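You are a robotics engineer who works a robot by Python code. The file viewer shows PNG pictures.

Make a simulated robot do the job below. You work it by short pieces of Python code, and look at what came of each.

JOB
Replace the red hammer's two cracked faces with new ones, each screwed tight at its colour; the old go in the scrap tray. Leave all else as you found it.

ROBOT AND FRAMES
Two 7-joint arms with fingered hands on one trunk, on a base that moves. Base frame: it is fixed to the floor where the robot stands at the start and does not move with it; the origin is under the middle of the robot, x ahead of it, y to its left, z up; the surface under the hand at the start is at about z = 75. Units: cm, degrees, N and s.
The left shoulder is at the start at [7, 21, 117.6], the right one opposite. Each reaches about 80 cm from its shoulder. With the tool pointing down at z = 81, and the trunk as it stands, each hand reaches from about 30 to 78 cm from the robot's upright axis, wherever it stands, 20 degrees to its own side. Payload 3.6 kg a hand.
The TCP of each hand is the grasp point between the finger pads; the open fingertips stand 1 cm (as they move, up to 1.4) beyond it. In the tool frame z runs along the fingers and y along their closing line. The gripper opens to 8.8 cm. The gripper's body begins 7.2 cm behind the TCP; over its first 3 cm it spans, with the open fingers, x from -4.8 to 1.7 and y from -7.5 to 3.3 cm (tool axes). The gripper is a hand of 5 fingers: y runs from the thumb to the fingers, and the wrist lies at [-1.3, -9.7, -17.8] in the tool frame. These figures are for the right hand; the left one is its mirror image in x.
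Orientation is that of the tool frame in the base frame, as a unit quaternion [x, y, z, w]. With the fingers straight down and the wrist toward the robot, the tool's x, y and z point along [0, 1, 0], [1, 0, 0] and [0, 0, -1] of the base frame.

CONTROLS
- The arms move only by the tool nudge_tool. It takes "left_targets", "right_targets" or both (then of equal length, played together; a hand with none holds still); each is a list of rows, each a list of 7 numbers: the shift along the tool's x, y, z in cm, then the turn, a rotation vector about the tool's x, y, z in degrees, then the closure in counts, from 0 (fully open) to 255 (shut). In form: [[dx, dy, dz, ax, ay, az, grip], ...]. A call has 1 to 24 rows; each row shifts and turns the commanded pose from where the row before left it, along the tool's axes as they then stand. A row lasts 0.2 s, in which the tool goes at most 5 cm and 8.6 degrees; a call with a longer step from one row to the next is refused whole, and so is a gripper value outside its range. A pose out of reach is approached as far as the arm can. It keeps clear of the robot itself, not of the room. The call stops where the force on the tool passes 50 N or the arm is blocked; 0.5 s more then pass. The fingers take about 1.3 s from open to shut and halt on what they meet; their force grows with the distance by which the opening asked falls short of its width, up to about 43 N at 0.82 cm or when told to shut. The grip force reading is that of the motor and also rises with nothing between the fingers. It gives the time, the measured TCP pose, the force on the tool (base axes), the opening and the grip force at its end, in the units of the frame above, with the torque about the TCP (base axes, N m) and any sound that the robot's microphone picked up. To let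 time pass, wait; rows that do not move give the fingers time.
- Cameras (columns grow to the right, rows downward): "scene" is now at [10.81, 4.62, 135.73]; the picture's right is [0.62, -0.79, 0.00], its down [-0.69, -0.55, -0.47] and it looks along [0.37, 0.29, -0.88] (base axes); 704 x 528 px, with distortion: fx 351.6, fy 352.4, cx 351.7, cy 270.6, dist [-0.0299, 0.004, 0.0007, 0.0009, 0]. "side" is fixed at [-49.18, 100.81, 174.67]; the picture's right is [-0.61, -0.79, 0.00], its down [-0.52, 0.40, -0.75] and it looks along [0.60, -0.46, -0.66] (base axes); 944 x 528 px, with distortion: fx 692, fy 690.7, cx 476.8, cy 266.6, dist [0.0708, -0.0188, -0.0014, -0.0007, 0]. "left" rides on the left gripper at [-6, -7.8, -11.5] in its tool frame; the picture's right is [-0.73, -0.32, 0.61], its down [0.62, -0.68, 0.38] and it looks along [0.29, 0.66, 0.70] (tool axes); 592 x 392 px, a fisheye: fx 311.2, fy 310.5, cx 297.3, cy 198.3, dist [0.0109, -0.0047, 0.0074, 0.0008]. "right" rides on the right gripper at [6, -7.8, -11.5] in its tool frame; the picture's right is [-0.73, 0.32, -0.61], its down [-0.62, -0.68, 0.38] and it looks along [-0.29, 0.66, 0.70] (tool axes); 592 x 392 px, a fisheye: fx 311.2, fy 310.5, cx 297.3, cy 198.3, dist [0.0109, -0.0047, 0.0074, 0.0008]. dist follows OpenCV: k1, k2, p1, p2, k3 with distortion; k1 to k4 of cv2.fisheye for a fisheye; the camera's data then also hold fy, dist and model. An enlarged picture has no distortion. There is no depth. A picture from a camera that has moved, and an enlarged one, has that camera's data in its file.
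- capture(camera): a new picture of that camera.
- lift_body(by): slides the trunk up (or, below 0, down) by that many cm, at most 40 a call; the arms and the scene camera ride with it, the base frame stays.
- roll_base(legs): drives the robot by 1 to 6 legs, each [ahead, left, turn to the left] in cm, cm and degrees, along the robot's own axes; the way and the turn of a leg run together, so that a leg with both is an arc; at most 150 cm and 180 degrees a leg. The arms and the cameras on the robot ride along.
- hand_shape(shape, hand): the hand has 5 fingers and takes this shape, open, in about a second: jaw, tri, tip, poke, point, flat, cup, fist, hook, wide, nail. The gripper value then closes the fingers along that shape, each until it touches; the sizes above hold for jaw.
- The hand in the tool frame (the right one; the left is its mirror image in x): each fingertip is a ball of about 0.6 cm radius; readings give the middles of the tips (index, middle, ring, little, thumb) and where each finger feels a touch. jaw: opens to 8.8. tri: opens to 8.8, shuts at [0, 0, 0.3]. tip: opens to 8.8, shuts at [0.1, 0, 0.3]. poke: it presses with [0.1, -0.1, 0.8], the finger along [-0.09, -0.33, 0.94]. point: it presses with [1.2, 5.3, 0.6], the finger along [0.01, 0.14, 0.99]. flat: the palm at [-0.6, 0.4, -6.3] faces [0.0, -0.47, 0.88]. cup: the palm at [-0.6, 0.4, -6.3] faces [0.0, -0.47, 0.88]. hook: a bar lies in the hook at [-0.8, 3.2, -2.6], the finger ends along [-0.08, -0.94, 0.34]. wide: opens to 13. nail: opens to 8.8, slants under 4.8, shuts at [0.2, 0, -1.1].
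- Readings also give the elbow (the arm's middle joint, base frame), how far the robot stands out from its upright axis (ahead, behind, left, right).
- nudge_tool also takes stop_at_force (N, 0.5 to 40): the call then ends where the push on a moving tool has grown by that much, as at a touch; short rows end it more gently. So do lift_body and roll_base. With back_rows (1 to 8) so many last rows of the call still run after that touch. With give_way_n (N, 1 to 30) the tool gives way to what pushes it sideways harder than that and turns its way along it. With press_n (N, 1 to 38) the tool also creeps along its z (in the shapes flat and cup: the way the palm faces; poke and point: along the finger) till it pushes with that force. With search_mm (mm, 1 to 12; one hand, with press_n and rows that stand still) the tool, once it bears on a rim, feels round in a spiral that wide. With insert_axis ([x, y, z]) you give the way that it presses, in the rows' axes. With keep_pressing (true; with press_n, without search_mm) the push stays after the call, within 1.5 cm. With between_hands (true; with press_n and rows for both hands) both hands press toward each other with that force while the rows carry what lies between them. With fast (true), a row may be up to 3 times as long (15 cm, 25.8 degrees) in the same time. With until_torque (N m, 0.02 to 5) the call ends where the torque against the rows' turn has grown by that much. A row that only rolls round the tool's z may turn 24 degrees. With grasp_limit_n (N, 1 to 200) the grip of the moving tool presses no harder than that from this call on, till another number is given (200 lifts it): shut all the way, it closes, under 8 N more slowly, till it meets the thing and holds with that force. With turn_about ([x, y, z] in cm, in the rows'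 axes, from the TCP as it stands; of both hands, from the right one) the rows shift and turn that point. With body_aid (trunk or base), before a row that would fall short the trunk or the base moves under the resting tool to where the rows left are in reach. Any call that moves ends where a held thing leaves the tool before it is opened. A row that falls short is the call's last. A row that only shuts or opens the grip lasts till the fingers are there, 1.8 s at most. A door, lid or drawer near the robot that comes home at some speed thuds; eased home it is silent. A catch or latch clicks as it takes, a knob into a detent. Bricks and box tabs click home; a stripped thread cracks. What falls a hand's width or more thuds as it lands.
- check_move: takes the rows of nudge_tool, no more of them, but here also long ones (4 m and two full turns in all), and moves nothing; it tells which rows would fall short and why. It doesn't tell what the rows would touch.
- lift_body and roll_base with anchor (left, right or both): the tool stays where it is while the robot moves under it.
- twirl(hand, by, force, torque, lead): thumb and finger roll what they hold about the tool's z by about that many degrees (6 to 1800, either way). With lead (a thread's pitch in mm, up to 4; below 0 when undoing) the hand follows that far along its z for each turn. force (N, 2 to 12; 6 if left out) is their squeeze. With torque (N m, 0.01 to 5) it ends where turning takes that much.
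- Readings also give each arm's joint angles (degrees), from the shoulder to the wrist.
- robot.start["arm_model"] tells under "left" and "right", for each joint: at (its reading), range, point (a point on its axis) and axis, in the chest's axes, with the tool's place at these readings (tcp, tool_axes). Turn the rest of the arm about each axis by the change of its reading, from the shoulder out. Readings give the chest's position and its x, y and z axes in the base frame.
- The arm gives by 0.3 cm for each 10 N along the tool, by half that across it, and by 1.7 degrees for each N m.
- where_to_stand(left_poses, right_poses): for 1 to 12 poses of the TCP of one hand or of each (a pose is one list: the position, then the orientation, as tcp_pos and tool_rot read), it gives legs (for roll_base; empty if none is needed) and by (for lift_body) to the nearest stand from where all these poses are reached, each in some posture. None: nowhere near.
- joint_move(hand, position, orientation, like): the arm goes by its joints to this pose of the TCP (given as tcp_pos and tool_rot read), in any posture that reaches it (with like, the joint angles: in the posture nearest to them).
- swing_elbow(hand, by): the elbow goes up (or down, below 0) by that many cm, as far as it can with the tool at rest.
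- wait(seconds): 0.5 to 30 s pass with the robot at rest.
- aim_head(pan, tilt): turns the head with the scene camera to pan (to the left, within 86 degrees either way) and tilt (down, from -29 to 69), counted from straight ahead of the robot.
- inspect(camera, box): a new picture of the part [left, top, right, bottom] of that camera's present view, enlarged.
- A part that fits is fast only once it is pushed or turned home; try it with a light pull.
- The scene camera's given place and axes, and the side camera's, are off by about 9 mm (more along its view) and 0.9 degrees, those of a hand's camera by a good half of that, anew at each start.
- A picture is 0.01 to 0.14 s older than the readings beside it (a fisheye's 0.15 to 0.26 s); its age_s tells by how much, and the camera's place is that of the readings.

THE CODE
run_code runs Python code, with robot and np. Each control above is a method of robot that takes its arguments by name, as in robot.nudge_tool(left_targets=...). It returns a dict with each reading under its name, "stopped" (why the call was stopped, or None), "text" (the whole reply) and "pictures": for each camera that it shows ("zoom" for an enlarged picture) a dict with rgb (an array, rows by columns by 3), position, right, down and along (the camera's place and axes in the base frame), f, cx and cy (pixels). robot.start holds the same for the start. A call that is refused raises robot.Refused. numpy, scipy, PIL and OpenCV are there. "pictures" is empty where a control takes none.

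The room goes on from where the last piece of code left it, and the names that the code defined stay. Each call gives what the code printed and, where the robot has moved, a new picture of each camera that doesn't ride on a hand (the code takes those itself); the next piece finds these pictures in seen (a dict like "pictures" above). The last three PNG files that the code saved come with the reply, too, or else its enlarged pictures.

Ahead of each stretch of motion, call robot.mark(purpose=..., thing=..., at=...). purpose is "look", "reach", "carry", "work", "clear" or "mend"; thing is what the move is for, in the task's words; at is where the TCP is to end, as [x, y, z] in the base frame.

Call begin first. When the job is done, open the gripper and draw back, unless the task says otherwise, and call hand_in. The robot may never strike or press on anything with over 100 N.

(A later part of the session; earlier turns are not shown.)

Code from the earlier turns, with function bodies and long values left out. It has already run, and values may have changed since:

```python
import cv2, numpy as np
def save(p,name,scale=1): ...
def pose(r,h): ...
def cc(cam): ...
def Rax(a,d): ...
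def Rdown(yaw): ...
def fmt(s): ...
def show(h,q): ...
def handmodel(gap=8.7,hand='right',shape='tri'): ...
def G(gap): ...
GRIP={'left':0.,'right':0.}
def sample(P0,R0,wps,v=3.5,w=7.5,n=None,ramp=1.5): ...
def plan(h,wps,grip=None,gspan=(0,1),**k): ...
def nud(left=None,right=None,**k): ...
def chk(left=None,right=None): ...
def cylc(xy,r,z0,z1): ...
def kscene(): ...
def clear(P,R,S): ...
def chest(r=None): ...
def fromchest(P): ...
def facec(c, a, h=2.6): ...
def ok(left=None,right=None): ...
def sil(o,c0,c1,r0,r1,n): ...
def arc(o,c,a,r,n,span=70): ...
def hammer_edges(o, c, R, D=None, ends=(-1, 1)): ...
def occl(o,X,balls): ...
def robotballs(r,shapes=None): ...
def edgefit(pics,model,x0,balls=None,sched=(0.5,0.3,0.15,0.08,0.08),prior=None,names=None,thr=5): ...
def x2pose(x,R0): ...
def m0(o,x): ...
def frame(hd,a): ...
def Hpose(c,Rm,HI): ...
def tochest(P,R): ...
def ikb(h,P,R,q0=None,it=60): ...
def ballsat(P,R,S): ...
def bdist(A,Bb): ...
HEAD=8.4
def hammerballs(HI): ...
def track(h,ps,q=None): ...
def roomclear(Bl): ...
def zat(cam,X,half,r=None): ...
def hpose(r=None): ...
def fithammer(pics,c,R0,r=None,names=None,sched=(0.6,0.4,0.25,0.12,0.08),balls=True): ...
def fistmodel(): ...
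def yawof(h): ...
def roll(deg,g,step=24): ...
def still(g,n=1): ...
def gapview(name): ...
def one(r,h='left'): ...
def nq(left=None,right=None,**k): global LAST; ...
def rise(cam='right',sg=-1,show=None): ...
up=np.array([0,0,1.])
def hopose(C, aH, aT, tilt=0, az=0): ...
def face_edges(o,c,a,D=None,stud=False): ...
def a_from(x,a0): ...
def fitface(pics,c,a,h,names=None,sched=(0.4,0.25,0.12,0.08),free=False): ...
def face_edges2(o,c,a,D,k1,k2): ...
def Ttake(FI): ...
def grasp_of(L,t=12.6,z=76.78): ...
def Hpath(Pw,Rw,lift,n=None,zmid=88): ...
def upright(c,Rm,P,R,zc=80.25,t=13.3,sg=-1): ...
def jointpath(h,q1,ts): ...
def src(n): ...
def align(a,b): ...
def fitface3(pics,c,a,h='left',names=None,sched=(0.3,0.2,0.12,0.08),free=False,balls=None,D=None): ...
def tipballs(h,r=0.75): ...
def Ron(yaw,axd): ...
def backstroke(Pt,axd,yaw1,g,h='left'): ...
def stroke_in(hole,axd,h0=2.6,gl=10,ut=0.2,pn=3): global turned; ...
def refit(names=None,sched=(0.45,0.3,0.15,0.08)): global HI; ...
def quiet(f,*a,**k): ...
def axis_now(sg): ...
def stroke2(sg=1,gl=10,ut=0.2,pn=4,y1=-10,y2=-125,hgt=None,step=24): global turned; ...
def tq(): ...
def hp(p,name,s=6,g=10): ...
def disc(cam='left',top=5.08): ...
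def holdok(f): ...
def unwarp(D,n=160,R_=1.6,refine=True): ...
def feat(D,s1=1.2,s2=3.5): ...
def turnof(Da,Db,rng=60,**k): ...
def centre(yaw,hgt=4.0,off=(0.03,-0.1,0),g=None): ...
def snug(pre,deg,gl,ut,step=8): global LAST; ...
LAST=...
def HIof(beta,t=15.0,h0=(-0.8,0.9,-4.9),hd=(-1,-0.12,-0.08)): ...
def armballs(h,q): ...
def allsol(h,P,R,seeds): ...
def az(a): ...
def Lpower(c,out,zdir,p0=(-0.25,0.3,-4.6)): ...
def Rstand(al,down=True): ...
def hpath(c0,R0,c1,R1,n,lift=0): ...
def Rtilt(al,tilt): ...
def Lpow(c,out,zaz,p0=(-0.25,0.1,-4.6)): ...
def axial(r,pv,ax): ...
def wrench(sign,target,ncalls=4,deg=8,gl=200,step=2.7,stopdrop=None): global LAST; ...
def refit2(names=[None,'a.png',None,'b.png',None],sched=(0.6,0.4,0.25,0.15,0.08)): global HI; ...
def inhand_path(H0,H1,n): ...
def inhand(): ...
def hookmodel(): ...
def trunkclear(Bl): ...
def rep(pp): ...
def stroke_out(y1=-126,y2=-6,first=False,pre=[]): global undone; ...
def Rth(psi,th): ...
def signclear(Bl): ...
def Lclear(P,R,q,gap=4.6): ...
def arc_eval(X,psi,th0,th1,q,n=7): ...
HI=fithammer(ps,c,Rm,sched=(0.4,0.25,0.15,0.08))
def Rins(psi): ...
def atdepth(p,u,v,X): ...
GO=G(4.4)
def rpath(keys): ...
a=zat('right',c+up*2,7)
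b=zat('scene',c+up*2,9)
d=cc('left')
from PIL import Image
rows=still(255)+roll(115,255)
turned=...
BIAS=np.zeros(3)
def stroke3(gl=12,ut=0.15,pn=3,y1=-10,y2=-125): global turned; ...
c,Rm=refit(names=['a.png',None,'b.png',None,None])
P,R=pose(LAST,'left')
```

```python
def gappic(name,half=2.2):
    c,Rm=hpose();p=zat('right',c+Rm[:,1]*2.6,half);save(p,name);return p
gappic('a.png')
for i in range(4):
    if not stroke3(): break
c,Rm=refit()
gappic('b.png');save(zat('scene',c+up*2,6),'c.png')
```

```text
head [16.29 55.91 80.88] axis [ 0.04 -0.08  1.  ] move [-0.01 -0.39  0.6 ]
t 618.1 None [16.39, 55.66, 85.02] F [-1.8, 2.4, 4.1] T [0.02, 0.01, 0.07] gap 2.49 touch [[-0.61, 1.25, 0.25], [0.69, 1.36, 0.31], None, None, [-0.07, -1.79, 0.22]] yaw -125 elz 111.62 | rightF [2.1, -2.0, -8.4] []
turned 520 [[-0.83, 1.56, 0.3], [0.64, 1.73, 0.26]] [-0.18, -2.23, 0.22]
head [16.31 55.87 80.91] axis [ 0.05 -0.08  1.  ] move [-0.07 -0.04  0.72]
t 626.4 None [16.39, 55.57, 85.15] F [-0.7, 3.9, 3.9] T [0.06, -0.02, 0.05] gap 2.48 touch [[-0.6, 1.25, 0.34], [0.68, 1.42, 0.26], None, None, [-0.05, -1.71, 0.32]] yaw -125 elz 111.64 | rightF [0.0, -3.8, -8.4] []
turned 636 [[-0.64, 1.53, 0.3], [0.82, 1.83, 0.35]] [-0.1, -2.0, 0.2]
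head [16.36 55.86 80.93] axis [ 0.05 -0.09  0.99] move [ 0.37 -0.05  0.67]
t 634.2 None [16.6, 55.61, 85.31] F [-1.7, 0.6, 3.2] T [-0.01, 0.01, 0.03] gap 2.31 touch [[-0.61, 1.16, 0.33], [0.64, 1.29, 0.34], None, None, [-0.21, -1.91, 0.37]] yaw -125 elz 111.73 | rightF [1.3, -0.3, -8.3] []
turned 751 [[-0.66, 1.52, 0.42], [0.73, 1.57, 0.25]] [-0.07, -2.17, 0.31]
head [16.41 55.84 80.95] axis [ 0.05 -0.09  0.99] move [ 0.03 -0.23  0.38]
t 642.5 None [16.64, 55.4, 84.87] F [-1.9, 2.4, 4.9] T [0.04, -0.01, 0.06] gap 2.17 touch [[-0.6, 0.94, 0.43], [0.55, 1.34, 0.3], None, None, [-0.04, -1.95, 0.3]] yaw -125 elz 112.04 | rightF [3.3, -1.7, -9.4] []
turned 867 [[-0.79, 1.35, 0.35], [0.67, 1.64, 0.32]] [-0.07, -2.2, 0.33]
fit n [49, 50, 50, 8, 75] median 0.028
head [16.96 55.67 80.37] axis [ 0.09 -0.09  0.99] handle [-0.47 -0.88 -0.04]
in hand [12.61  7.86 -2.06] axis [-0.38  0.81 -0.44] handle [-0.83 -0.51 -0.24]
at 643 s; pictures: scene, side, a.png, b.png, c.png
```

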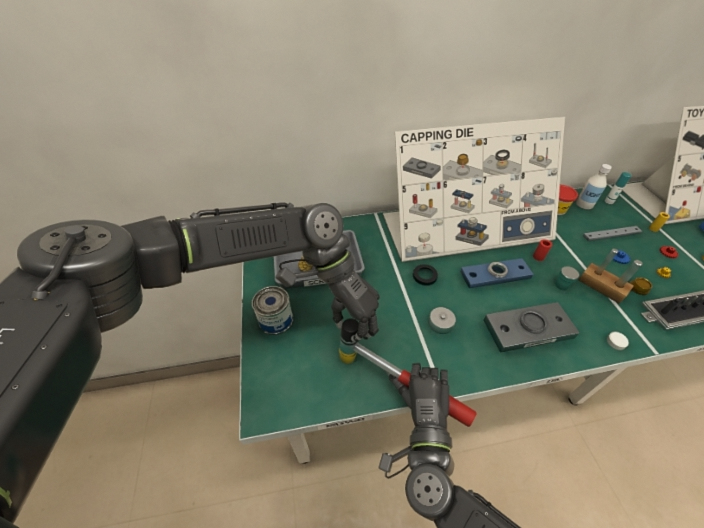

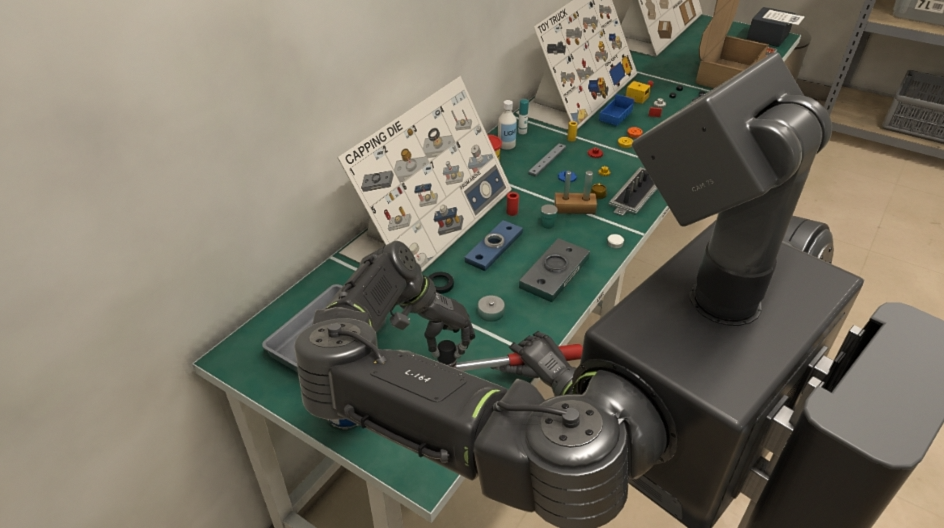

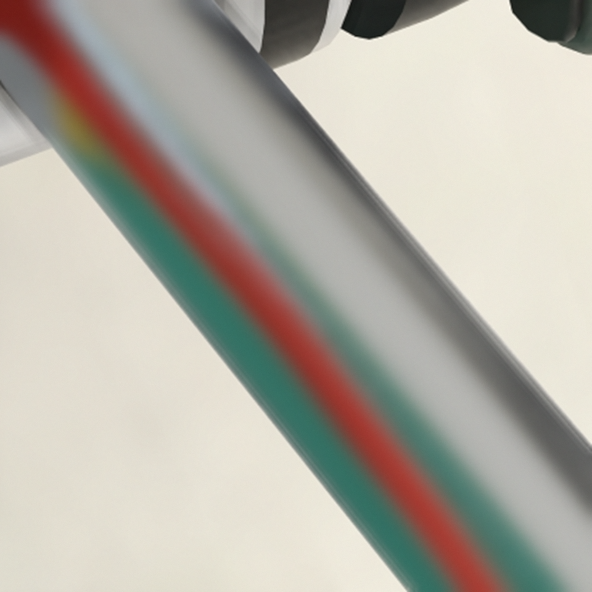

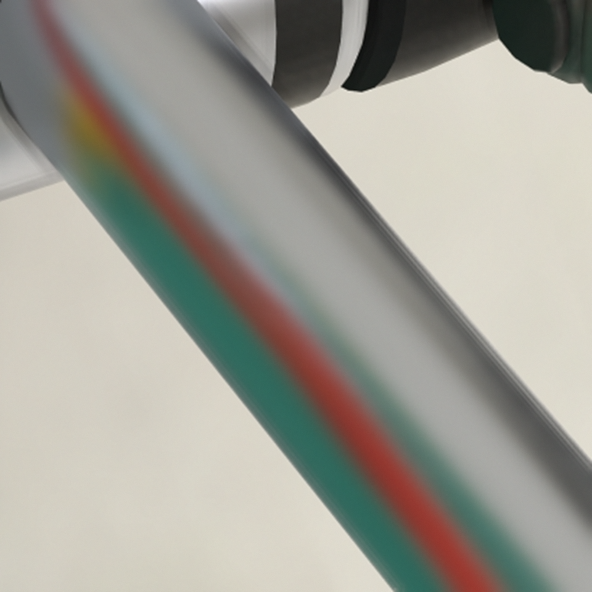

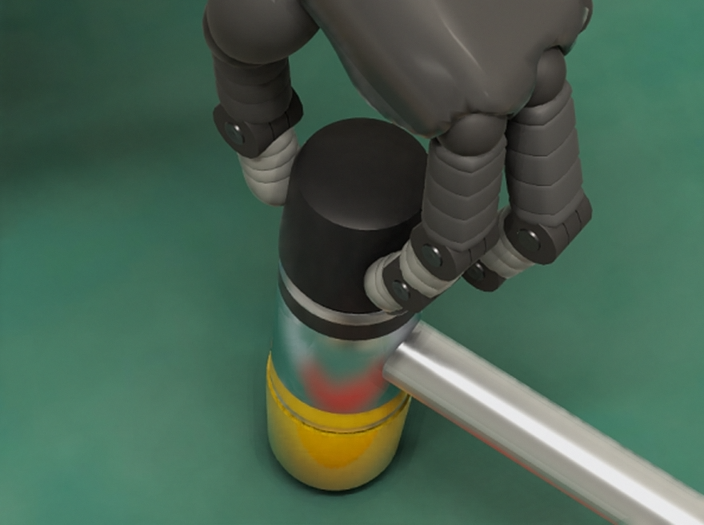

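```python
BIAS=np.array([-0.25,0.25,0])
for i in range(4):
    if not stroke3(ut=0.13): break
c,Rm=refit()
gappic('b.png');save(zat('scene',c+up*2,6),'c.png')
```

```text
head [16.54 55.86 80.96] axis [ 0.05 -0.09  0.99] move [-0.17  0.37  0.94]
t 650.3 None [16.46, 55.77, 85.24] F [-0.7, 0.8, 3.5] T [0.0, -0.01, 0.03] gap 2.55 touch [[-0.55, 1.43, 0.45], [0.61, 1.48, 0.18], None, None, [0.14, -1.7, 0.25]] yaw -125 elz 111.91 | rightF [-0.1, 0.6, -7.9] []
turned 982 [[-0.74, 1.73, 0.24], [0.85, 1.73, 0.22]] [0.04, -2.08, 0.29]
head [16.36 55.79 80.91] axis [ 0.06 -0.09  0.99] move [-0.13 -0.06  0.34]
t 657.9 None [16.29, 55.68, 85.0] F [0.4, 0.3, 3.0] T [-0.04, -0.02, 0.04] gap 2.5 touch [[-0.56, 1.36, 0.43], [0.7, 1.41, 0.27], None, None, [0.01, -1.67, 0.2]] yaw -125 elz 111.97 | rightF [-0.9, -0.4, -7.6] []
turned 1097 [[-0.72, 1.7, 0.43], [0.8, 1.74, 0.29]] [0.09, -2.03, 0.18]
head [16.39 55.81 80.94] axis [ 0.05 -0.09  0.99] move [ 0.07 -0.13  0.61]
t 665.8 None [16.55, 55.62, 84.97] F [0.3, 0.3, 3.6] T [0.01, -0.01, 0.02] gap 2.5 touch [[-0.59, 1.38, 0.34], [0.6, 1.41, 0.39], None, None, [0.04, -1.69, 0.17]] yaw -125 elz 112.31 | rightF [-0.5, -1.3, -8.7] []
turned 1212 [[-0.68, 1.69, 0.32], [0.68, 1.77, 0.3]] [-0.08, -2.17, 0.16]
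head [16.48 55.85 80.98] axis [ 0.03 -0.09  1.  ] move [-0.01  0.09  0.62]
t 673.9 None [16.34, 55.81, 84.94] F [1.1, -1.1, 2.8] T [-0.02, -0.01, 0.05] gap 2.56 touch [[-0.65, 1.48, 0.33], [0.63, 1.49, 0.36], None, None, [-0.04, -1.52, 0.19]] yaw -125 elz 112.52 | rightF [-1.5, 0.1, -7.9] []
turned 1327 [[-0.65, 1.78, 0.32], [0.73, 1.67, 0.34]] [-0.09, -1.97, 0.24]
fit n [45, 46, 69, 7, 76] median 0.028
head [16.2  55.98 80.58] axis [ 0.05 -0.07  1.  ] handle [-0.43 -0.9  -0.04]
in hand [12.72  7.79 -2.2 ] axis [-0.36  0.8  -0.47] handle [-0.83 -0.51 -0.22]
at 674 s; pictures: scene, side, b.png, c.png
```

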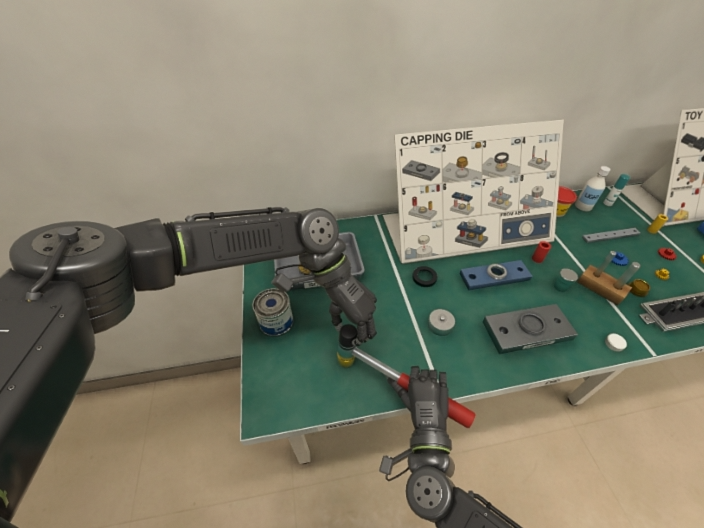

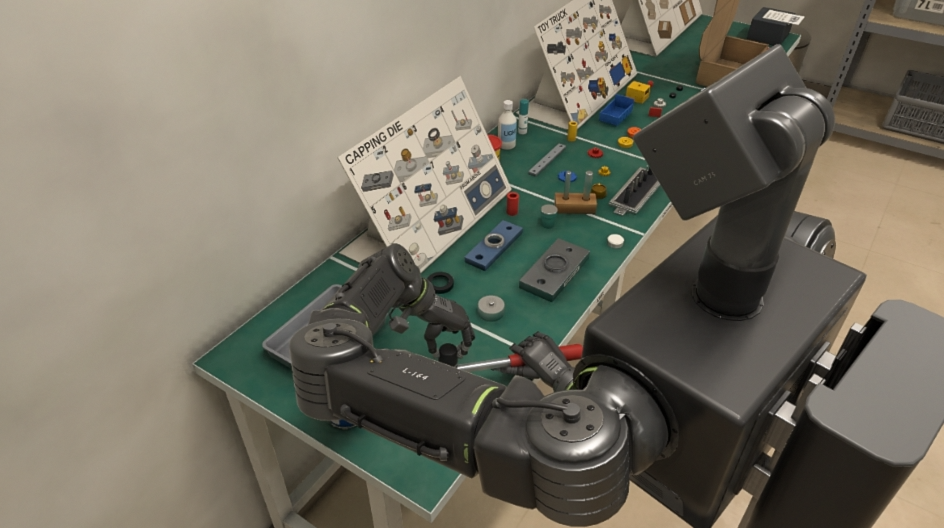

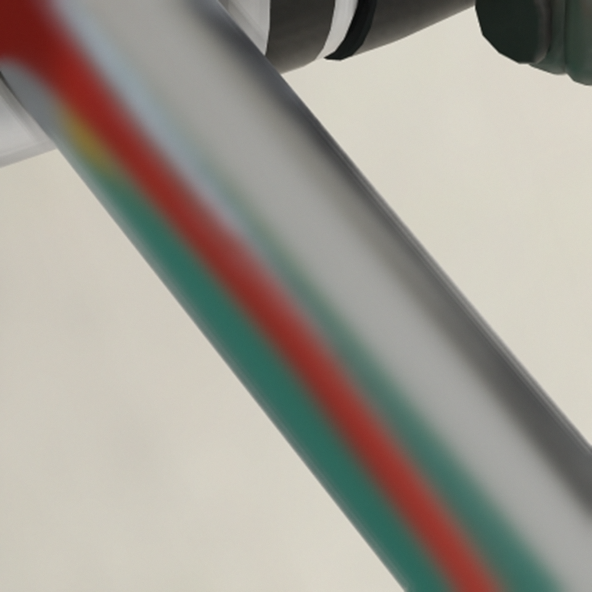

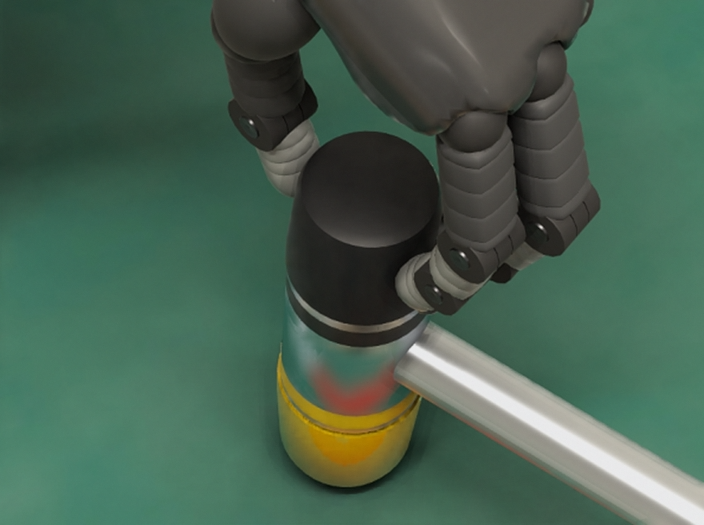

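```python
def stroke4(gl=12,ut=0.09,pn=3,y1=-10,y2=-125,step=9.6):
    global turned
    if GRIP['left']>200: quiet(nq,left=still(GO))
    c,ad=axis_now(-1);Pt=c-ad*(5.0-0.125*turned/360)+BIAS
    rows=backstroke(Pt,ad,y1,GO)[1:]
    if not ok(left=rows): return False
    r=quiet(nq,left=rows)
    if r['stopped']: print(r['stopped']);return False
    y0=yawof('left')
    rows=still(255)+roll(y0-y2,255,step)
    if not ok(left=rows): return False
    r=nq(left=rows,grasp_limit_n=gl,until_torque=ut,press_n=pn)
    turned+=y0-yawof('left');print('turned',round(turned),r['left_fingertips'][:2],r['left_fingertips'][4])
    return not r['stopped'] and np.linalg.norm(r['left_force'][:2])<5 and abs(r['left_ft_torque'][2])<0.09
for i in range(2):
    if not stroke4(): break
c,Rm=refit()
gappic('b.png');save(zat('scene',c+up*2,6),'c.png')
```

```text
t 682.5 None [16.36, 55.82, 84.91] F [1.6, -0.1, 2.5] T [-0.05, 0.03, 0.05] gap 2.57 touch [[-0.77, 1.48, 0.37], [0.53, 1.43, 0.44], None, None, [-0.06, -1.66, 0.2]] yaw -125 elz 112.42 | rightF [-1.2, 1.5, -7.0] []
turned 1442 [[-0.69, 1.88, 0.43], [0.74, 1.75, 0.25]] [-0.04, -2.03, 0.19]
t 690.0 stopped in row 6 (left hand): the torque grew by the amount asked; the commanded pose is now the measured one [16.12, 55.69, 85.1] F [0.3, -1.9, 0.6] T [-0.02, -0.03, 0.06] gap 2.72 touch [[-0.4, 1.56, 0.26], [0.72, 1.6, 0.23], None, None, [-0.01, -1.5, 0.15]] yaw -38 elz 115.05 | rightF [-0.1, 1.8, -4.4] []
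turned 1470 [[-0.67, 1.9, 0.34], [0.82, 1.88, 0.29]] [-0.09, -1.86, 0.2]
fit n [45, 44, 28, 12, 66] median 0.019
head [16.4  56.07 80.72] axis [-0.01 -0.05  1.  ] handle [-0.44 -0.9  -0.05]
in hand [12.74  7.98 -2.33] axis [-0.35  0.78 -0.52] handle [-0.83 -0.52 -0.22]
at 690 s; pictures: scene, side, b.png, c.png
```

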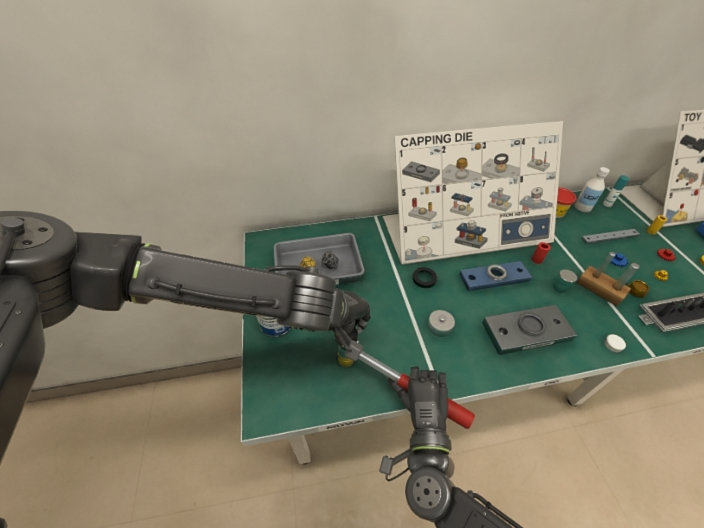

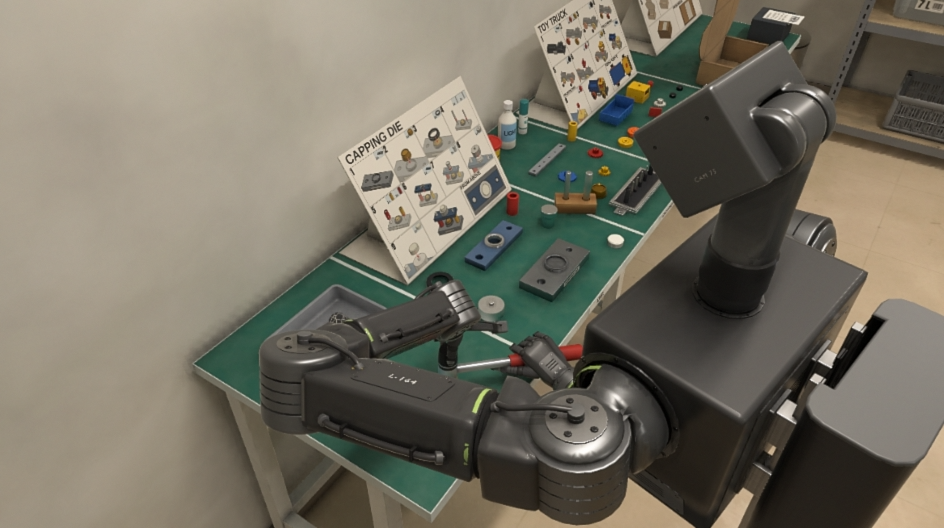

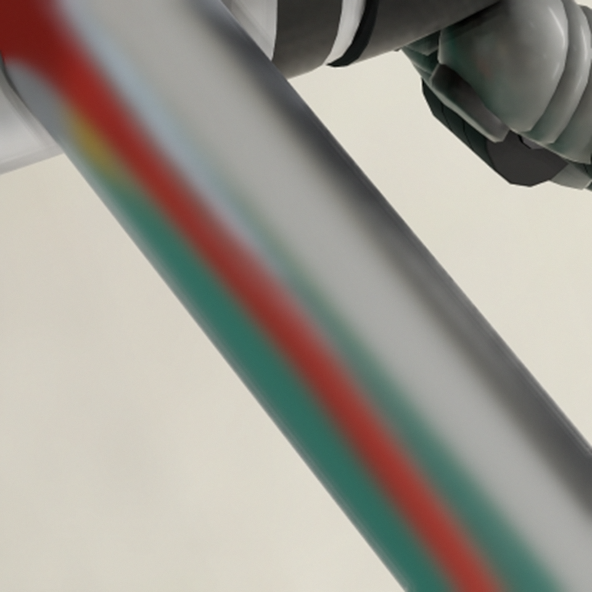

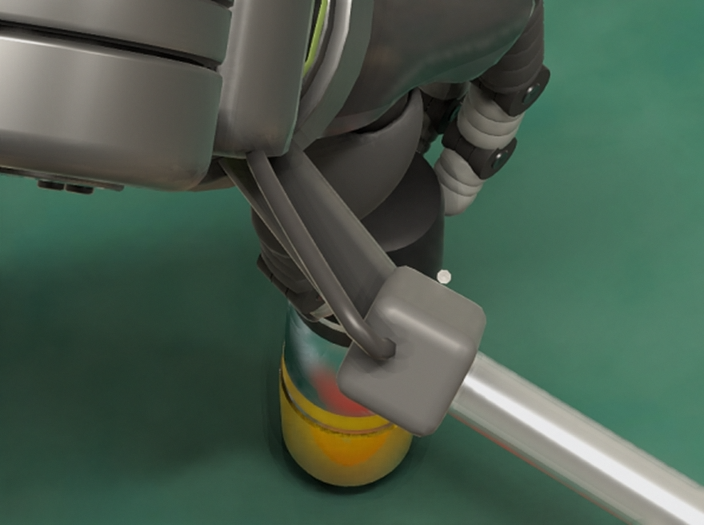

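```python
for k in range(3):
    y0=yawof('left')
    r=nq(left=roll(8,255,4),grasp_limit_n=14)
    turned+=y0-yawof('left')
    print(r['left_fingertips'][:2],r['left_fingertips'][4])
    if r['left_ft_torque'][2]>0.11 or r['stopped']: break
print(turned)
gappic('b.png')
```

```text
t 691.0 None [16.26, 55.81, 85.14] F [0.3, -2.5, 0.1] T [0.0, -0.06, 0.19] gap 2.72 touch [[-0.6, 1.61, 0.34], [0.58, 1.58, 0.42], None, None, [-0.09, -1.47, 0.21]] yaw -45 elz 115.97 | rightF [-0.4, 1.3, -5.0] []
[[-0.74, 1.87, 0.31], [0.82, 1.88, 0.29]] [-0.09, -1.86, 0.2]
1477.320590425253
at 691 s; pictures: scene, side, b.png
```

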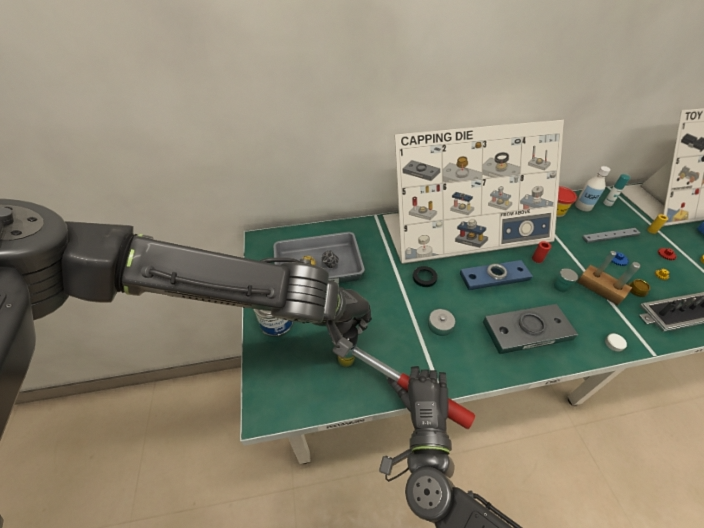

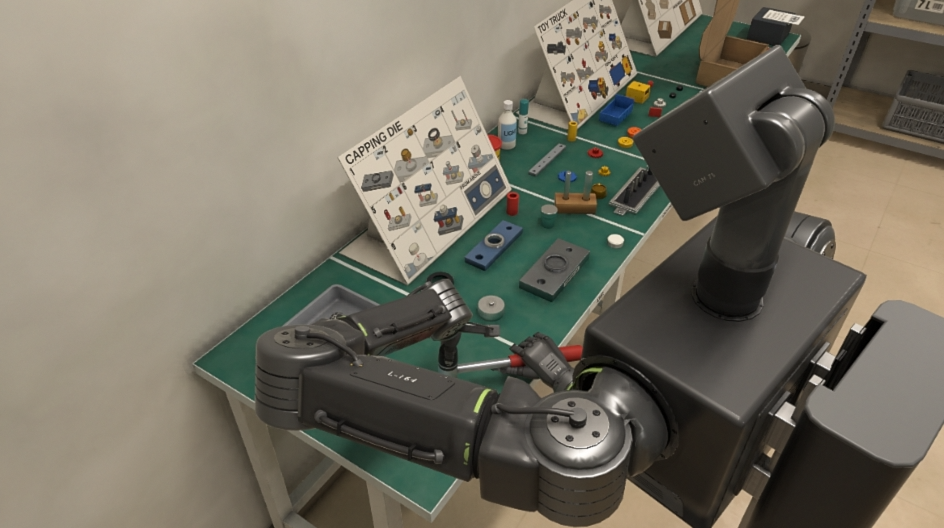

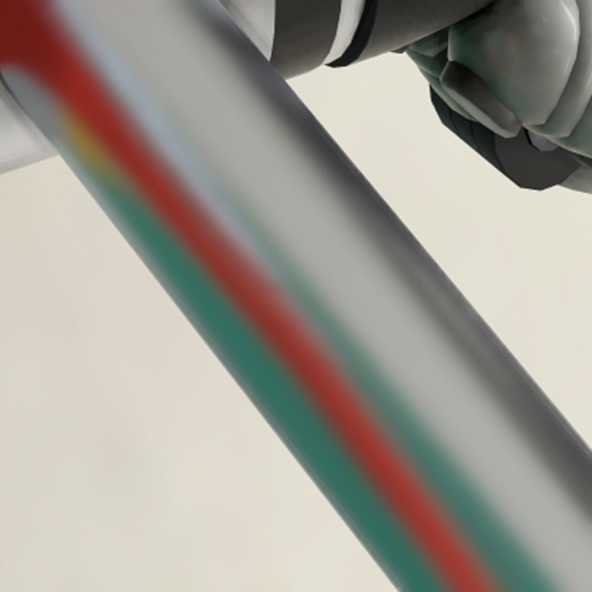

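```python
c,Rm=hpose();out=Rm[:,1]
PR,RR=pose(LAST,'right');HK=hookmodel()
OBS=np.vstack([ballsat(PR,RR,hammerballs(HI)),ballsat(PR,RR,HK)])
P0,R0=pose(LAST,'left')
ZAZ=-17
Pg,Rg=Lpow(c,out,ZAZ);z=Rg[:,2]
print(Pg,Rg)
Pa=Pg-z*8.5+up*2.5
def pitch(R,th): return R@Rax([0,1,0],th)
Rd=Rdown(ZAZ-90)
print(Rd, pitch(Rd,90), pitch(Rd,-90))
best=None
for variant in range(3):
    if variant==0:
        wps=[(P0+up*3.2,Ron(-65,-out)),(P0+up*6-z*1.5,pitch(Rdown(HEAD-100),sg_*12) if False else Rdown(HEAD-100))]
sgp=1 if pitch(Rd,90)[2,0]>0.9 else -1
for name,wps in {
 'A':[(P0+up*3.2,Ron(-66,-out)),(P0+up*5.5-z*1,pitch(Rdown(HEAD-100),sgp*12)),(Pa+up*3.0+z*1.5,pitch(Rd,sgp*50)),(Pa,Rg)],
 'B':[(P0+up*3.2,Ron(-66,-out)),(P0+up*5.5-z*1,pitch(Rdown(HEAD-90),sgp*25)),(Pa+up*3.0+z*1.5,pitch(Rdown(HEAD-105),sgp*55)),(Pa,Rg)]}.items():
    ps=sample(P0,R0,wps);tr=track('left',ps);print(name,len(ps))
    for (P,R),(q,e) in zip(ps,tr):
        Bl=ballsat(P,R,handmodel(4.6,'left','tri'));al=np.vstack([Bl,armballs('left',q)])
        print(fmt(P),show('left',q),'e',np.round(e,2),'room',np.round(roomclear(al),1),'obs %.1f'%bdist(al,OBS))
print('final wrench range')
qq=tr[-1][0]
for za in (-17,-25,-35,-45,-52,-58):
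    P,R=Lpow(c,out,za);qq=track('left',[(P,R)]*3,qq)[-1][0]
    al=np.vstack([ballsat(P,R,handmodel(1,'left','jaw')),armballs('left',qq)])
    print(za,show('left',qq),np.round(roomclear(al),1),'trunk %.1f'%trunkclear(al))
```

```text
[20.78 54.6  84.27] [[ 0.05 -0.29  0.95]
 [-0.14 -0.95 -0.28]
 [ 0.99 -0.12 -0.09]]
[[ 0.96 -0.29  0.  ]
 [-0.29 -0.96  0.  ]
 [ 0.    0.   -1.  ]] [[ 0.   -0.29  0.96]
 [-0.   -0.96 -0.29]
 [ 1.    0.   -0.  ]] [[ 0.   -0.29 -0.96]
 [-0.   -0.96  0.29]
 [-1.    0.   -0.  ]]
A 20
   16    56    86 [   86    27  -113   107    51   -45    50] m 34 el    35    32    -3 e 0.0 room [ 9.4 13.1  9.8 17.4] obs 0.3
   16    56    87 [   87    29  -112   107    57   -41    39] m 35 el    35    33    -2 e 0.0 room [10.7 13.9 10.7 18.1] obs 0.7
   16    56    88 [   89    30  -111   106    65   -38    26] m 36 el    35    34    -2 e 0.0 room [11.8 14.  11.5 18.9] obs 1.4
   16    56    89 [   89    31  -111   105    74   -36    12] m 36 el    35    34    -1 e 0.0 room [12.6 14.  12.3 19.5] obs 2.0
   16    56    89 [   89    32  -109   104    81   -35    -2] m 38 el    34    35    -1 e 0.0 room [13.3 14.1 13.  20.2] obs 2.6
   16    56    90 [   88    32  -107   104    87   -37   -14] m 40 el    34    35    -2 e 0.0 room [13.8 14.1 13.7 21. ] obs 3.0
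   16    56    90 [   86    33  -104   104    91   -39   -25] m 40 el    34    35    -2 e 0.0 room [14.3 14.2 14.5 21.6] obs 3.4
   15    56    91 [   85    34  -102   104    94   -40   -35] m 40 el    34    36    -3 e 0.0 room [14.6 14.3 15.1 21.7] obs 3.8
   15    56    91 [   83    36  -100   106    93   -40   -42] m 38 el    33    37    -4 e 0.0 room [14.7 14.2 15.6 21.7] obs 3.9
   15    56    91 [   81    38   -99   109    88   -37   -46] m 35 el    32    38    -4 e 0.0 room [14.6 14.2 16.  21.6] obs 3.9
   15    56    91 [   79    41   -99   112    83   -33   -48] m 32 el    31    39    -5 e 0.0 room [14.6 14.1 16.3 21.6] obs 3.9
   15    56    91 [   76    43   -98   115    76   -29   -50] m 29 el    30    40    -6 e 0.0 room [14.5 14.1 16.5 21.6] obs 3.9
   14    56    91 [   73    46   -98   118    68   -25   -51] m 26 el    29    41    -7 e 0.0 room [14.3 14.  16.8 21.6] obs 3.9
   14    57    90 [   69    48   -96   120    57   -22   -50] m 24 el    28    42    -8 e 0.0 room [14.2 14.  17.  21.7] obs 3.8
   14    57    90 [   62    49   -92   121    45   -19   -48] m 23 el    26    42   -10 e 0.0 room [13.9 14.  17.  21.8] obs 3.7
   14    57    90 [   53    51   -87   122    33   -17   -48] m 22 el    24    43   -13 e 0.0 room [13.4 13.9 16.9 21.8] obs 3.4
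   13    57    89 [   44    51   -81   121    23   -13   -49] m 23 el    22    43   -15 e 0.0 room [12.  13.7 16.6 21.7] obs 3.0
   13    57    89 [   34    50   -75   120    13    -8   -51] m 24 el    20    43   -17 e 0.0 room [ 9.8 13.5 16.4 21.6] obs 2.7
   13    57    88 [   25    48   -68   117     5    -2   -55] m 27 el    17    42   -20 e 0.0 room [ 7.6 13.2 16.1 21.6] obs 2.4
   13    57    88 [   22    48   -65   116     3     0   -57] m 28 el    16    42   -20 e 0.0 room [ 6.8 13.2 16.1 21.6] obs 2.3
B 18
   16    56    86 [   86    27  -113   107    50   -45    50] m 34 el    35    32    -3 e 0.0 room [ 9.4 13.1  9.7 17.4] obs 0.3
   16    56    87 [   87    29  -112   107    57   -41    39] m 35 el    35    33    -2 e 0.0 room [10.6 13.9 10.6 18.1] obs 0.7
   16    56    88 [   89    30  -112   106    65   -37    26] m 35 el    35    34    -2 e 0.0 room [11.8 14.  11.5 18.9] obs 1.4
   16    56    89 [   89    31  -111   106    73   -36    13] m 36 el    35    34    -1 e 0.0 room [12.7 14.1 12.4 19.7] obs 2.1
   16    56    90 [   89    32  -109   108    72   -36     6] m 36 el    34    35    -1 e 0.0 room [13.5 14.2 13.3 20.4] obs 2.7
   16    56    90 [   88    34  -108   110    67   -36     3] m 34 el    34    36    -2 e 0.0 room [14.  14.4 14.  21.1] obs 3.2
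   16    56    91 [   87    35  -107   114    61   -36     1] m 30 el    33    36    -2 e 0.0 room [14.4 14.5 14.7 21.8] obs 3.5
   15    56    91 [   85    37  -106   117    54   -36    -1] m 27 el    33    37    -3 e 0.0 room [14.6 14.5 15.2 22.1] obs 3.7
   15    56    91 [   82    39  -105   119    46   -36    -3] m 25 el    32    38    -4 e 0.0 room [14.5 14.4 15.6 22.1] obs 3.7
   15    56    91 [   78    41  -103   122    37   -35    -4] m 22 el    31    39    -5 e 0.0 room [14.5 14.4 15.9 22. ] obs 3.6
   15    56    91 [   74    44  -101   124    27   -33    -6] m 20 el    30    40    -7 e 0.0 room [14.4 14.3 16.2 22. ] obs 3.6
   14    56    90 [   69    46   -99   125    17   -31    -7] m 19 el    28    41    -9 e 0.0 room [14.2 14.2 16.4 22.1] obs 3.6
   14    57    90 [   63    48   -97   125     8   -28    -9] m 19 el    27    42   -10 e 0.0 room [14.  14.1 16.6 22.1] obs 3.5
   14    57    90 [   57    49   -94   125    -2   -23   -11] m 19 el    25    42   -12 e 0.0 room [13.6 14.  16.6 22. ] obs 3.3
   13    57    89 [   49    50   -89   123   -13   -18   -11] m 21 el    23    43   -14 e 0.0 room [11.8 13.8 16.5 21.9] obs 3.0
   13    57    89 [   39    50   -81   121   -25   -12   -12] m 23 el    21    43   -17 e 0.0 room [ 9.6 13.5 16.3 21.8] obs 2.6
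   13    57    88 [   26    49   -70   117   -36    -3   -13] m 27 el    18    42   -19 e 0.0 room [ 7.5 13.3 16.1 21.6] obs 2.4
   13    57    88 [   22    47   -65   116   -39     0   -14] m 28 el    16    42   -21 e 0.0 room [ 6.8 13.2 16.1 21.6] obs 2.3
final wrench range
-17 [   29    33   -65    95   -38     8   -15] m 49 el    21    36   -23 [ 3.6  8.3  7.3 14.8] trunk 13.6
-25 [   32    34   -66    91   -38    18   -14] m 53 el    22    36   -22 [ 3.6  6.5  7.5 15.1] trunk 15.0
-35 [   36    32   -68    85   -37    31   -14] m 50 el    24    35   -21 [ 3.6  4.4  7.7 14.9] trunk 16.3
-45 [   41    30   -70    78   -37    44   -14] m 37 el    26    34   -20 [ 3.7  2.4  7.8 12.8] trunk 16.8
-52 [   44    28   -72    72   -35    53   -16] m 28 el    27    33   -20 [ 3.7  1.2  7.9 11.5] trunk 16.9
-58 [   48    26   -76    67   -33    60   -18] m 21 el    29    32   -19 [ 3.7  0.5  8.1 10.3] trunk 16.9
at 691 s; pictures: none, as the robot has not moved
```

```python
ZAZ=-13
robot.mark(purpose='reach',thing='new black face',at=[float(v) for v in Lpow(c,out,ZAZ)[0]])
nq(left=still(GO))
c,Rm=refit();out=Rm[:,1]
Pg,Rg=Lpow(c,out,ZAZ);z=Rg[:,2];Pa=Pg-z*8.5+up*2.5;Rd=Rdown(ZAZ-90)
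P0,R0=pose(LAST,'left')
wps=[(P0+up*3.2,Ron(-66,-out)),(P0+up*5.5-z*1,pitch(Rdown(HEAD-98),sgp*14)),(Pa+up*3.0+z*1.5,pitch(Rd,sgp*50)),(Pa,Rg)]
rows,ps=plan('left',wps,grip=0,gspan=(0.25,0.9));print(len(rows))
if ok(left=rows):
    r=nq(left=rows);print(r['left_joint angles'])
    if not r['stopped']:
        LAST=robot.hand_shape(shape='jaw',hand='left');GRIP['left']=0;one(LAST)
        c,Rm=refit2(names=['c.png','a.png',None,'b.png',None])
```

```text
t 692.6 None [16.23, 55.83, 85.13] F [0.1, 1.0, -0.4] T [0.0, -0.01, 0.01] gap 4.36 touch None yaw -46 elz 115.97 | rightF [-0.1, -0.4, -4.9] []
fit n [42, 43, 28, 13, 74] median 0.021
head [16.33 56.04 80.72] axis [-0.02 -0.05  1.  ] handle [-0.43 -0.9  -0.06]
in hand [12.75  7.99 -2.38] axis [-0.35  0.77 -0.53] handle [-0.83 -0.52 -0.21]
19
t 697.0 None [12.49, 56.69, 87.49] F [0.6, 0.8, -0.5] T [0.01, -0.01, 0.0] gap 8.22 touch None yaw -112 elz 96.53 | rightF [-0.6, 0.7, -4.9] []
[17.5, 45.1, -62.4, 116.9, -31.0, -4.0, -26.1]
t 697.9 None [12.52, 56.66, 87.53] F [-0.1, -0.4, 0.2] T [0.02, 0.04, 0.01] gap 8.22 touch None yaw -112 elz 96.68 | rightF [-0.5, 0.1, -4.6] []
fit n [95, 91, 46, 49, 45] median 0.031
head [16.28 55.92 80.78] axis [ 0.06 -0.09  0.99] handle [-0.43 -0.9  -0.06]
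in hand [12.61  7.94 -2.39] axis [-0.38  0.8  -0.46] handle [-0.83 -0.52 -0.21]
face in left [-2.62  0.52  4.34] [ 1.   -0.05  0.01] handle az -115.5
at 698 s; pictures: scene, side, c.png, a.png, b.png
```

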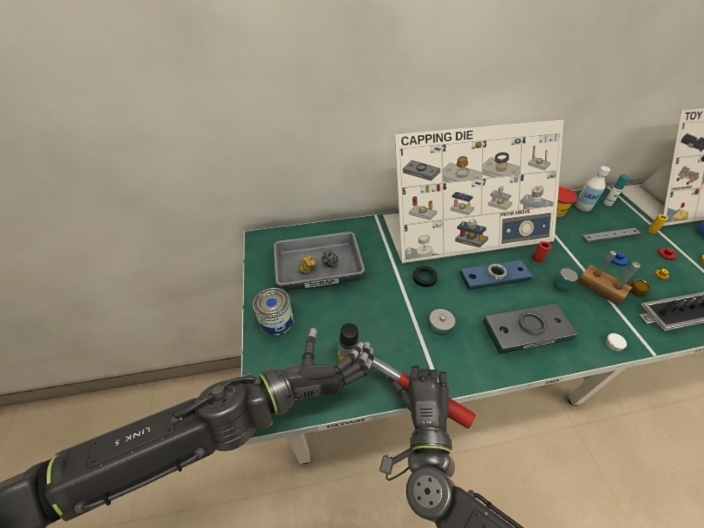

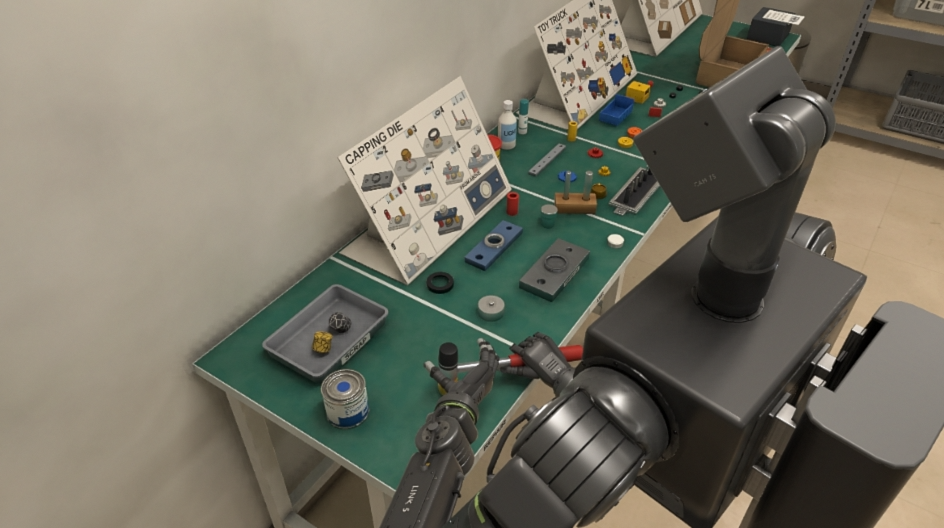

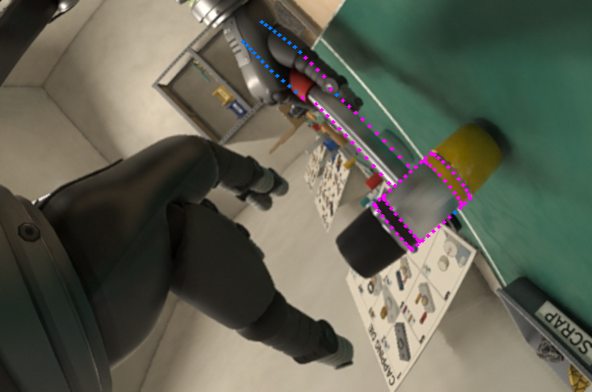

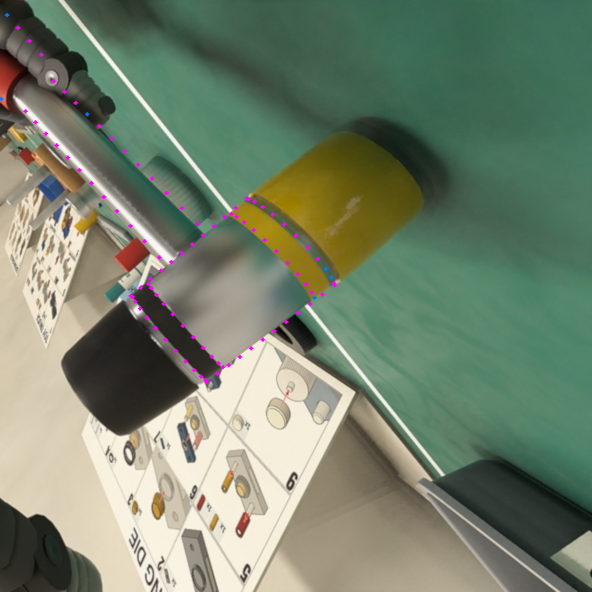

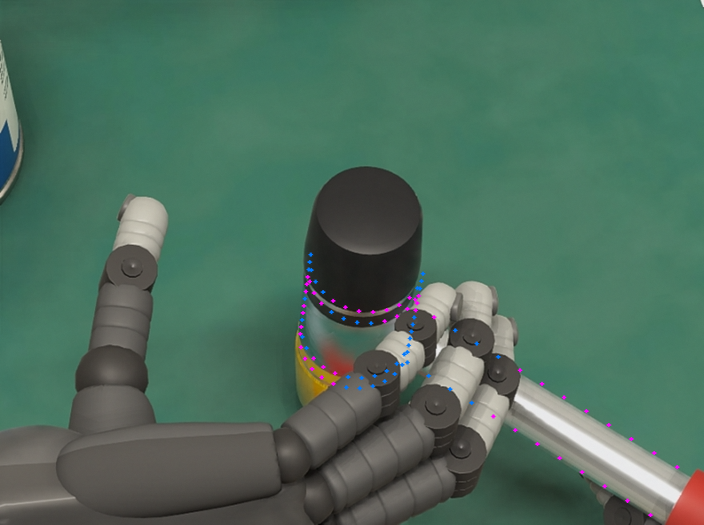

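```python
out=Rm[:,1];Pg,Rg=Lpow(c,out,ZAZ);z=Rg[:,2]
rows,ps=plan('left',[(Pg-z*6.5+up*0.4,Rg),(Pg-z*3.0,Rg)],v=2.0)
if ok(left=rows):
    r=nq(left=rows,stop_at_force=5)
    c,Rm=refit2(names=['c.png','a.png',None,'b.png',None])
```

```text
t 701.0 None [18.14, 55.43, 84.63] F [-0.6, 0.0, -0.3] T [0.0, 0.03, 0.01] gap 8.21 touch None yaw -112 elz 97.24 | rightF [-0.6, -0.7, -5.4] []
fit n [95, 95, 45, 13, 18] median 0.018
head [16.47 55.75 80.77] axis [ 0.05 -0.09  1.  ] handle [-0.45 -0.89 -0.06]
in hand [12.46  7.99 -2.27] axis [-0.38  0.8  -0.47] handle [-0.82 -0.53 -0.23]
face in left [-0.24  0.38 -1.43] [ 0.99 -0.07 -0.09] handle az -117.0
at 701 s; pictures: scene, side, c.png, a.png, b.png
```

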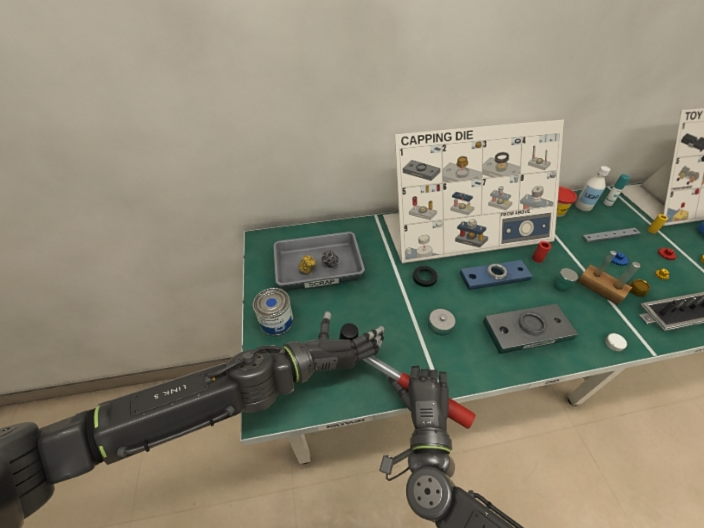

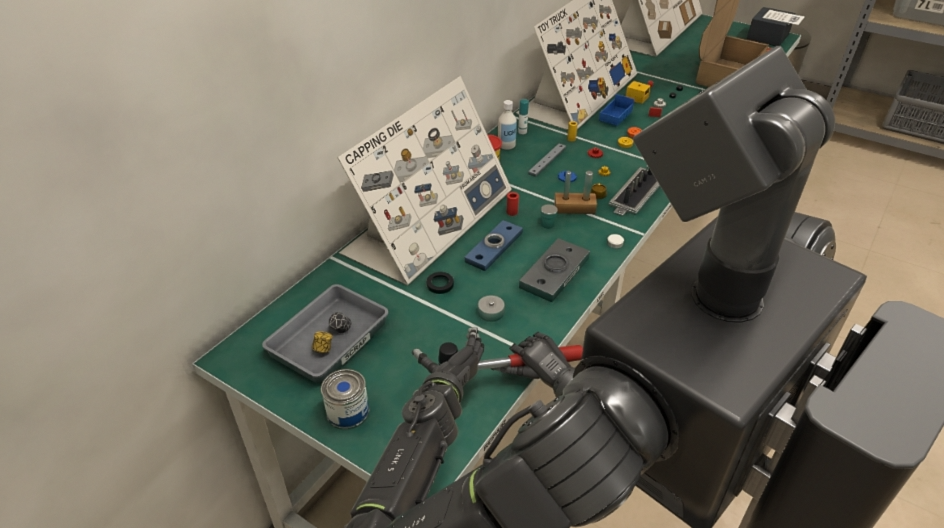

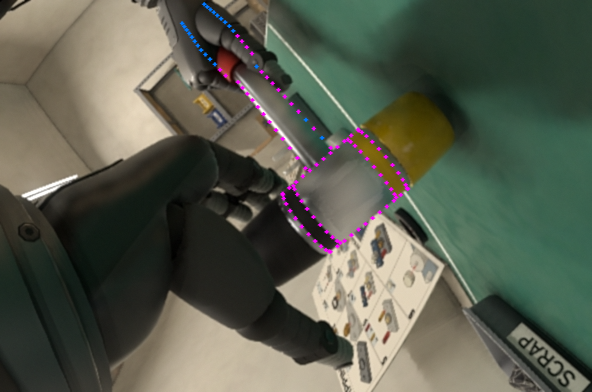

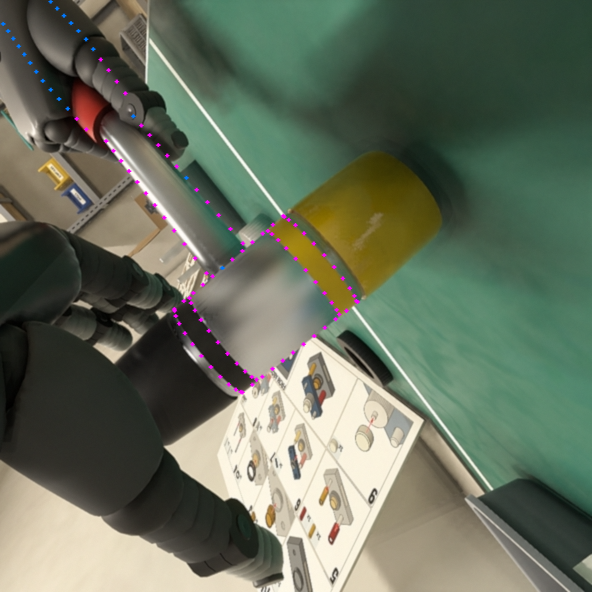

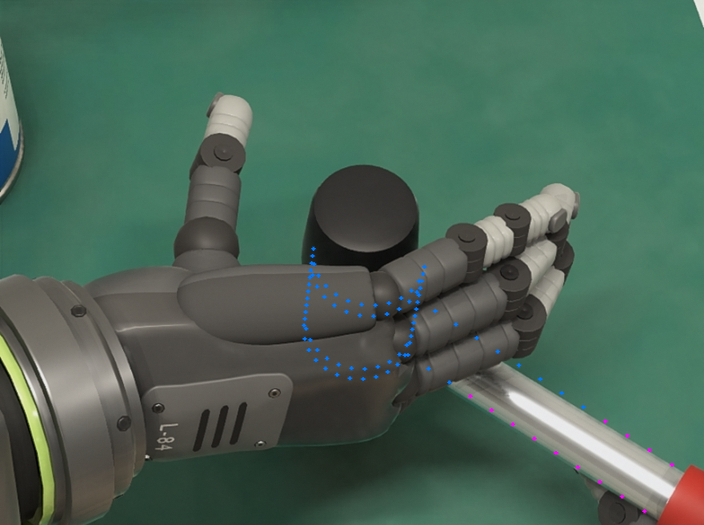

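```python
P,R=pose(LAST,'left');f=R.T@(c+Rm[:,1]*3.8-P);d=f-np.array([-0.25,0.1,-4.5]);print(d)
rows=[[*(d*k),0,0,0,0] for k in (0.35,0.35,0.2,0.1)]
if ok(left=rows):
    r=nq(left=rows,stop_at_force=5)
    if not r['stopped']:
        r=nq(left=still(255),grasp_limit_n=200)
        print(r['left_fingertips'],r['left_finger_force'])
    c,Rm=refit2(names=['c.png','a.png',None,'b.png',None])
```

```text
[0.01 0.28 3.07]
t 702.7 None [20.83, 54.38, 83.91] F [0.1, -0.8, 0.1] T [0.01, -0.01, 0.0] gap 8.21 touch None yaw -112 elz 97.13 | rightF [-0.4, 0.9, -4.8] []
t 706.6 None [20.83, 54.36, 83.93] F [-0.4, -0.2, 0.4] T [-0.11, 0.06, -0.1] gap 0.06 touch [[-0.93, 1.43, -4.57], None, None, None, [-0.67, -1.84, -5.48]] yaw -112 elz 97.13 | rightF [-0.4, 0.2, -6.6] []
[[-0.49, 0.01, 0.21], [0.85, -0.38, -0.02], [2.3, -0.2, 0.13], [3.6, 0.0, -1.05], [-0.01, -0.14, -0.34]] 42.5
fit n [89, 88, 44, 16, 22] median 0.021
head [16.27 55.93 80.98] axis [ 0.05 -0.11  0.99] handle [-0.44 -0.9  -0.07]
in hand [12.57  8.14 -2.47] axis [-0.39  0.8  -0.46] handle [-0.82 -0.53 -0.22]
face in left [ 0.09 -0.22 -4.57] [ 1.   -0.05 -0.08] handle az -116.0
at 707 s; pictures: scene, side, c.png, a.png, b.png
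```

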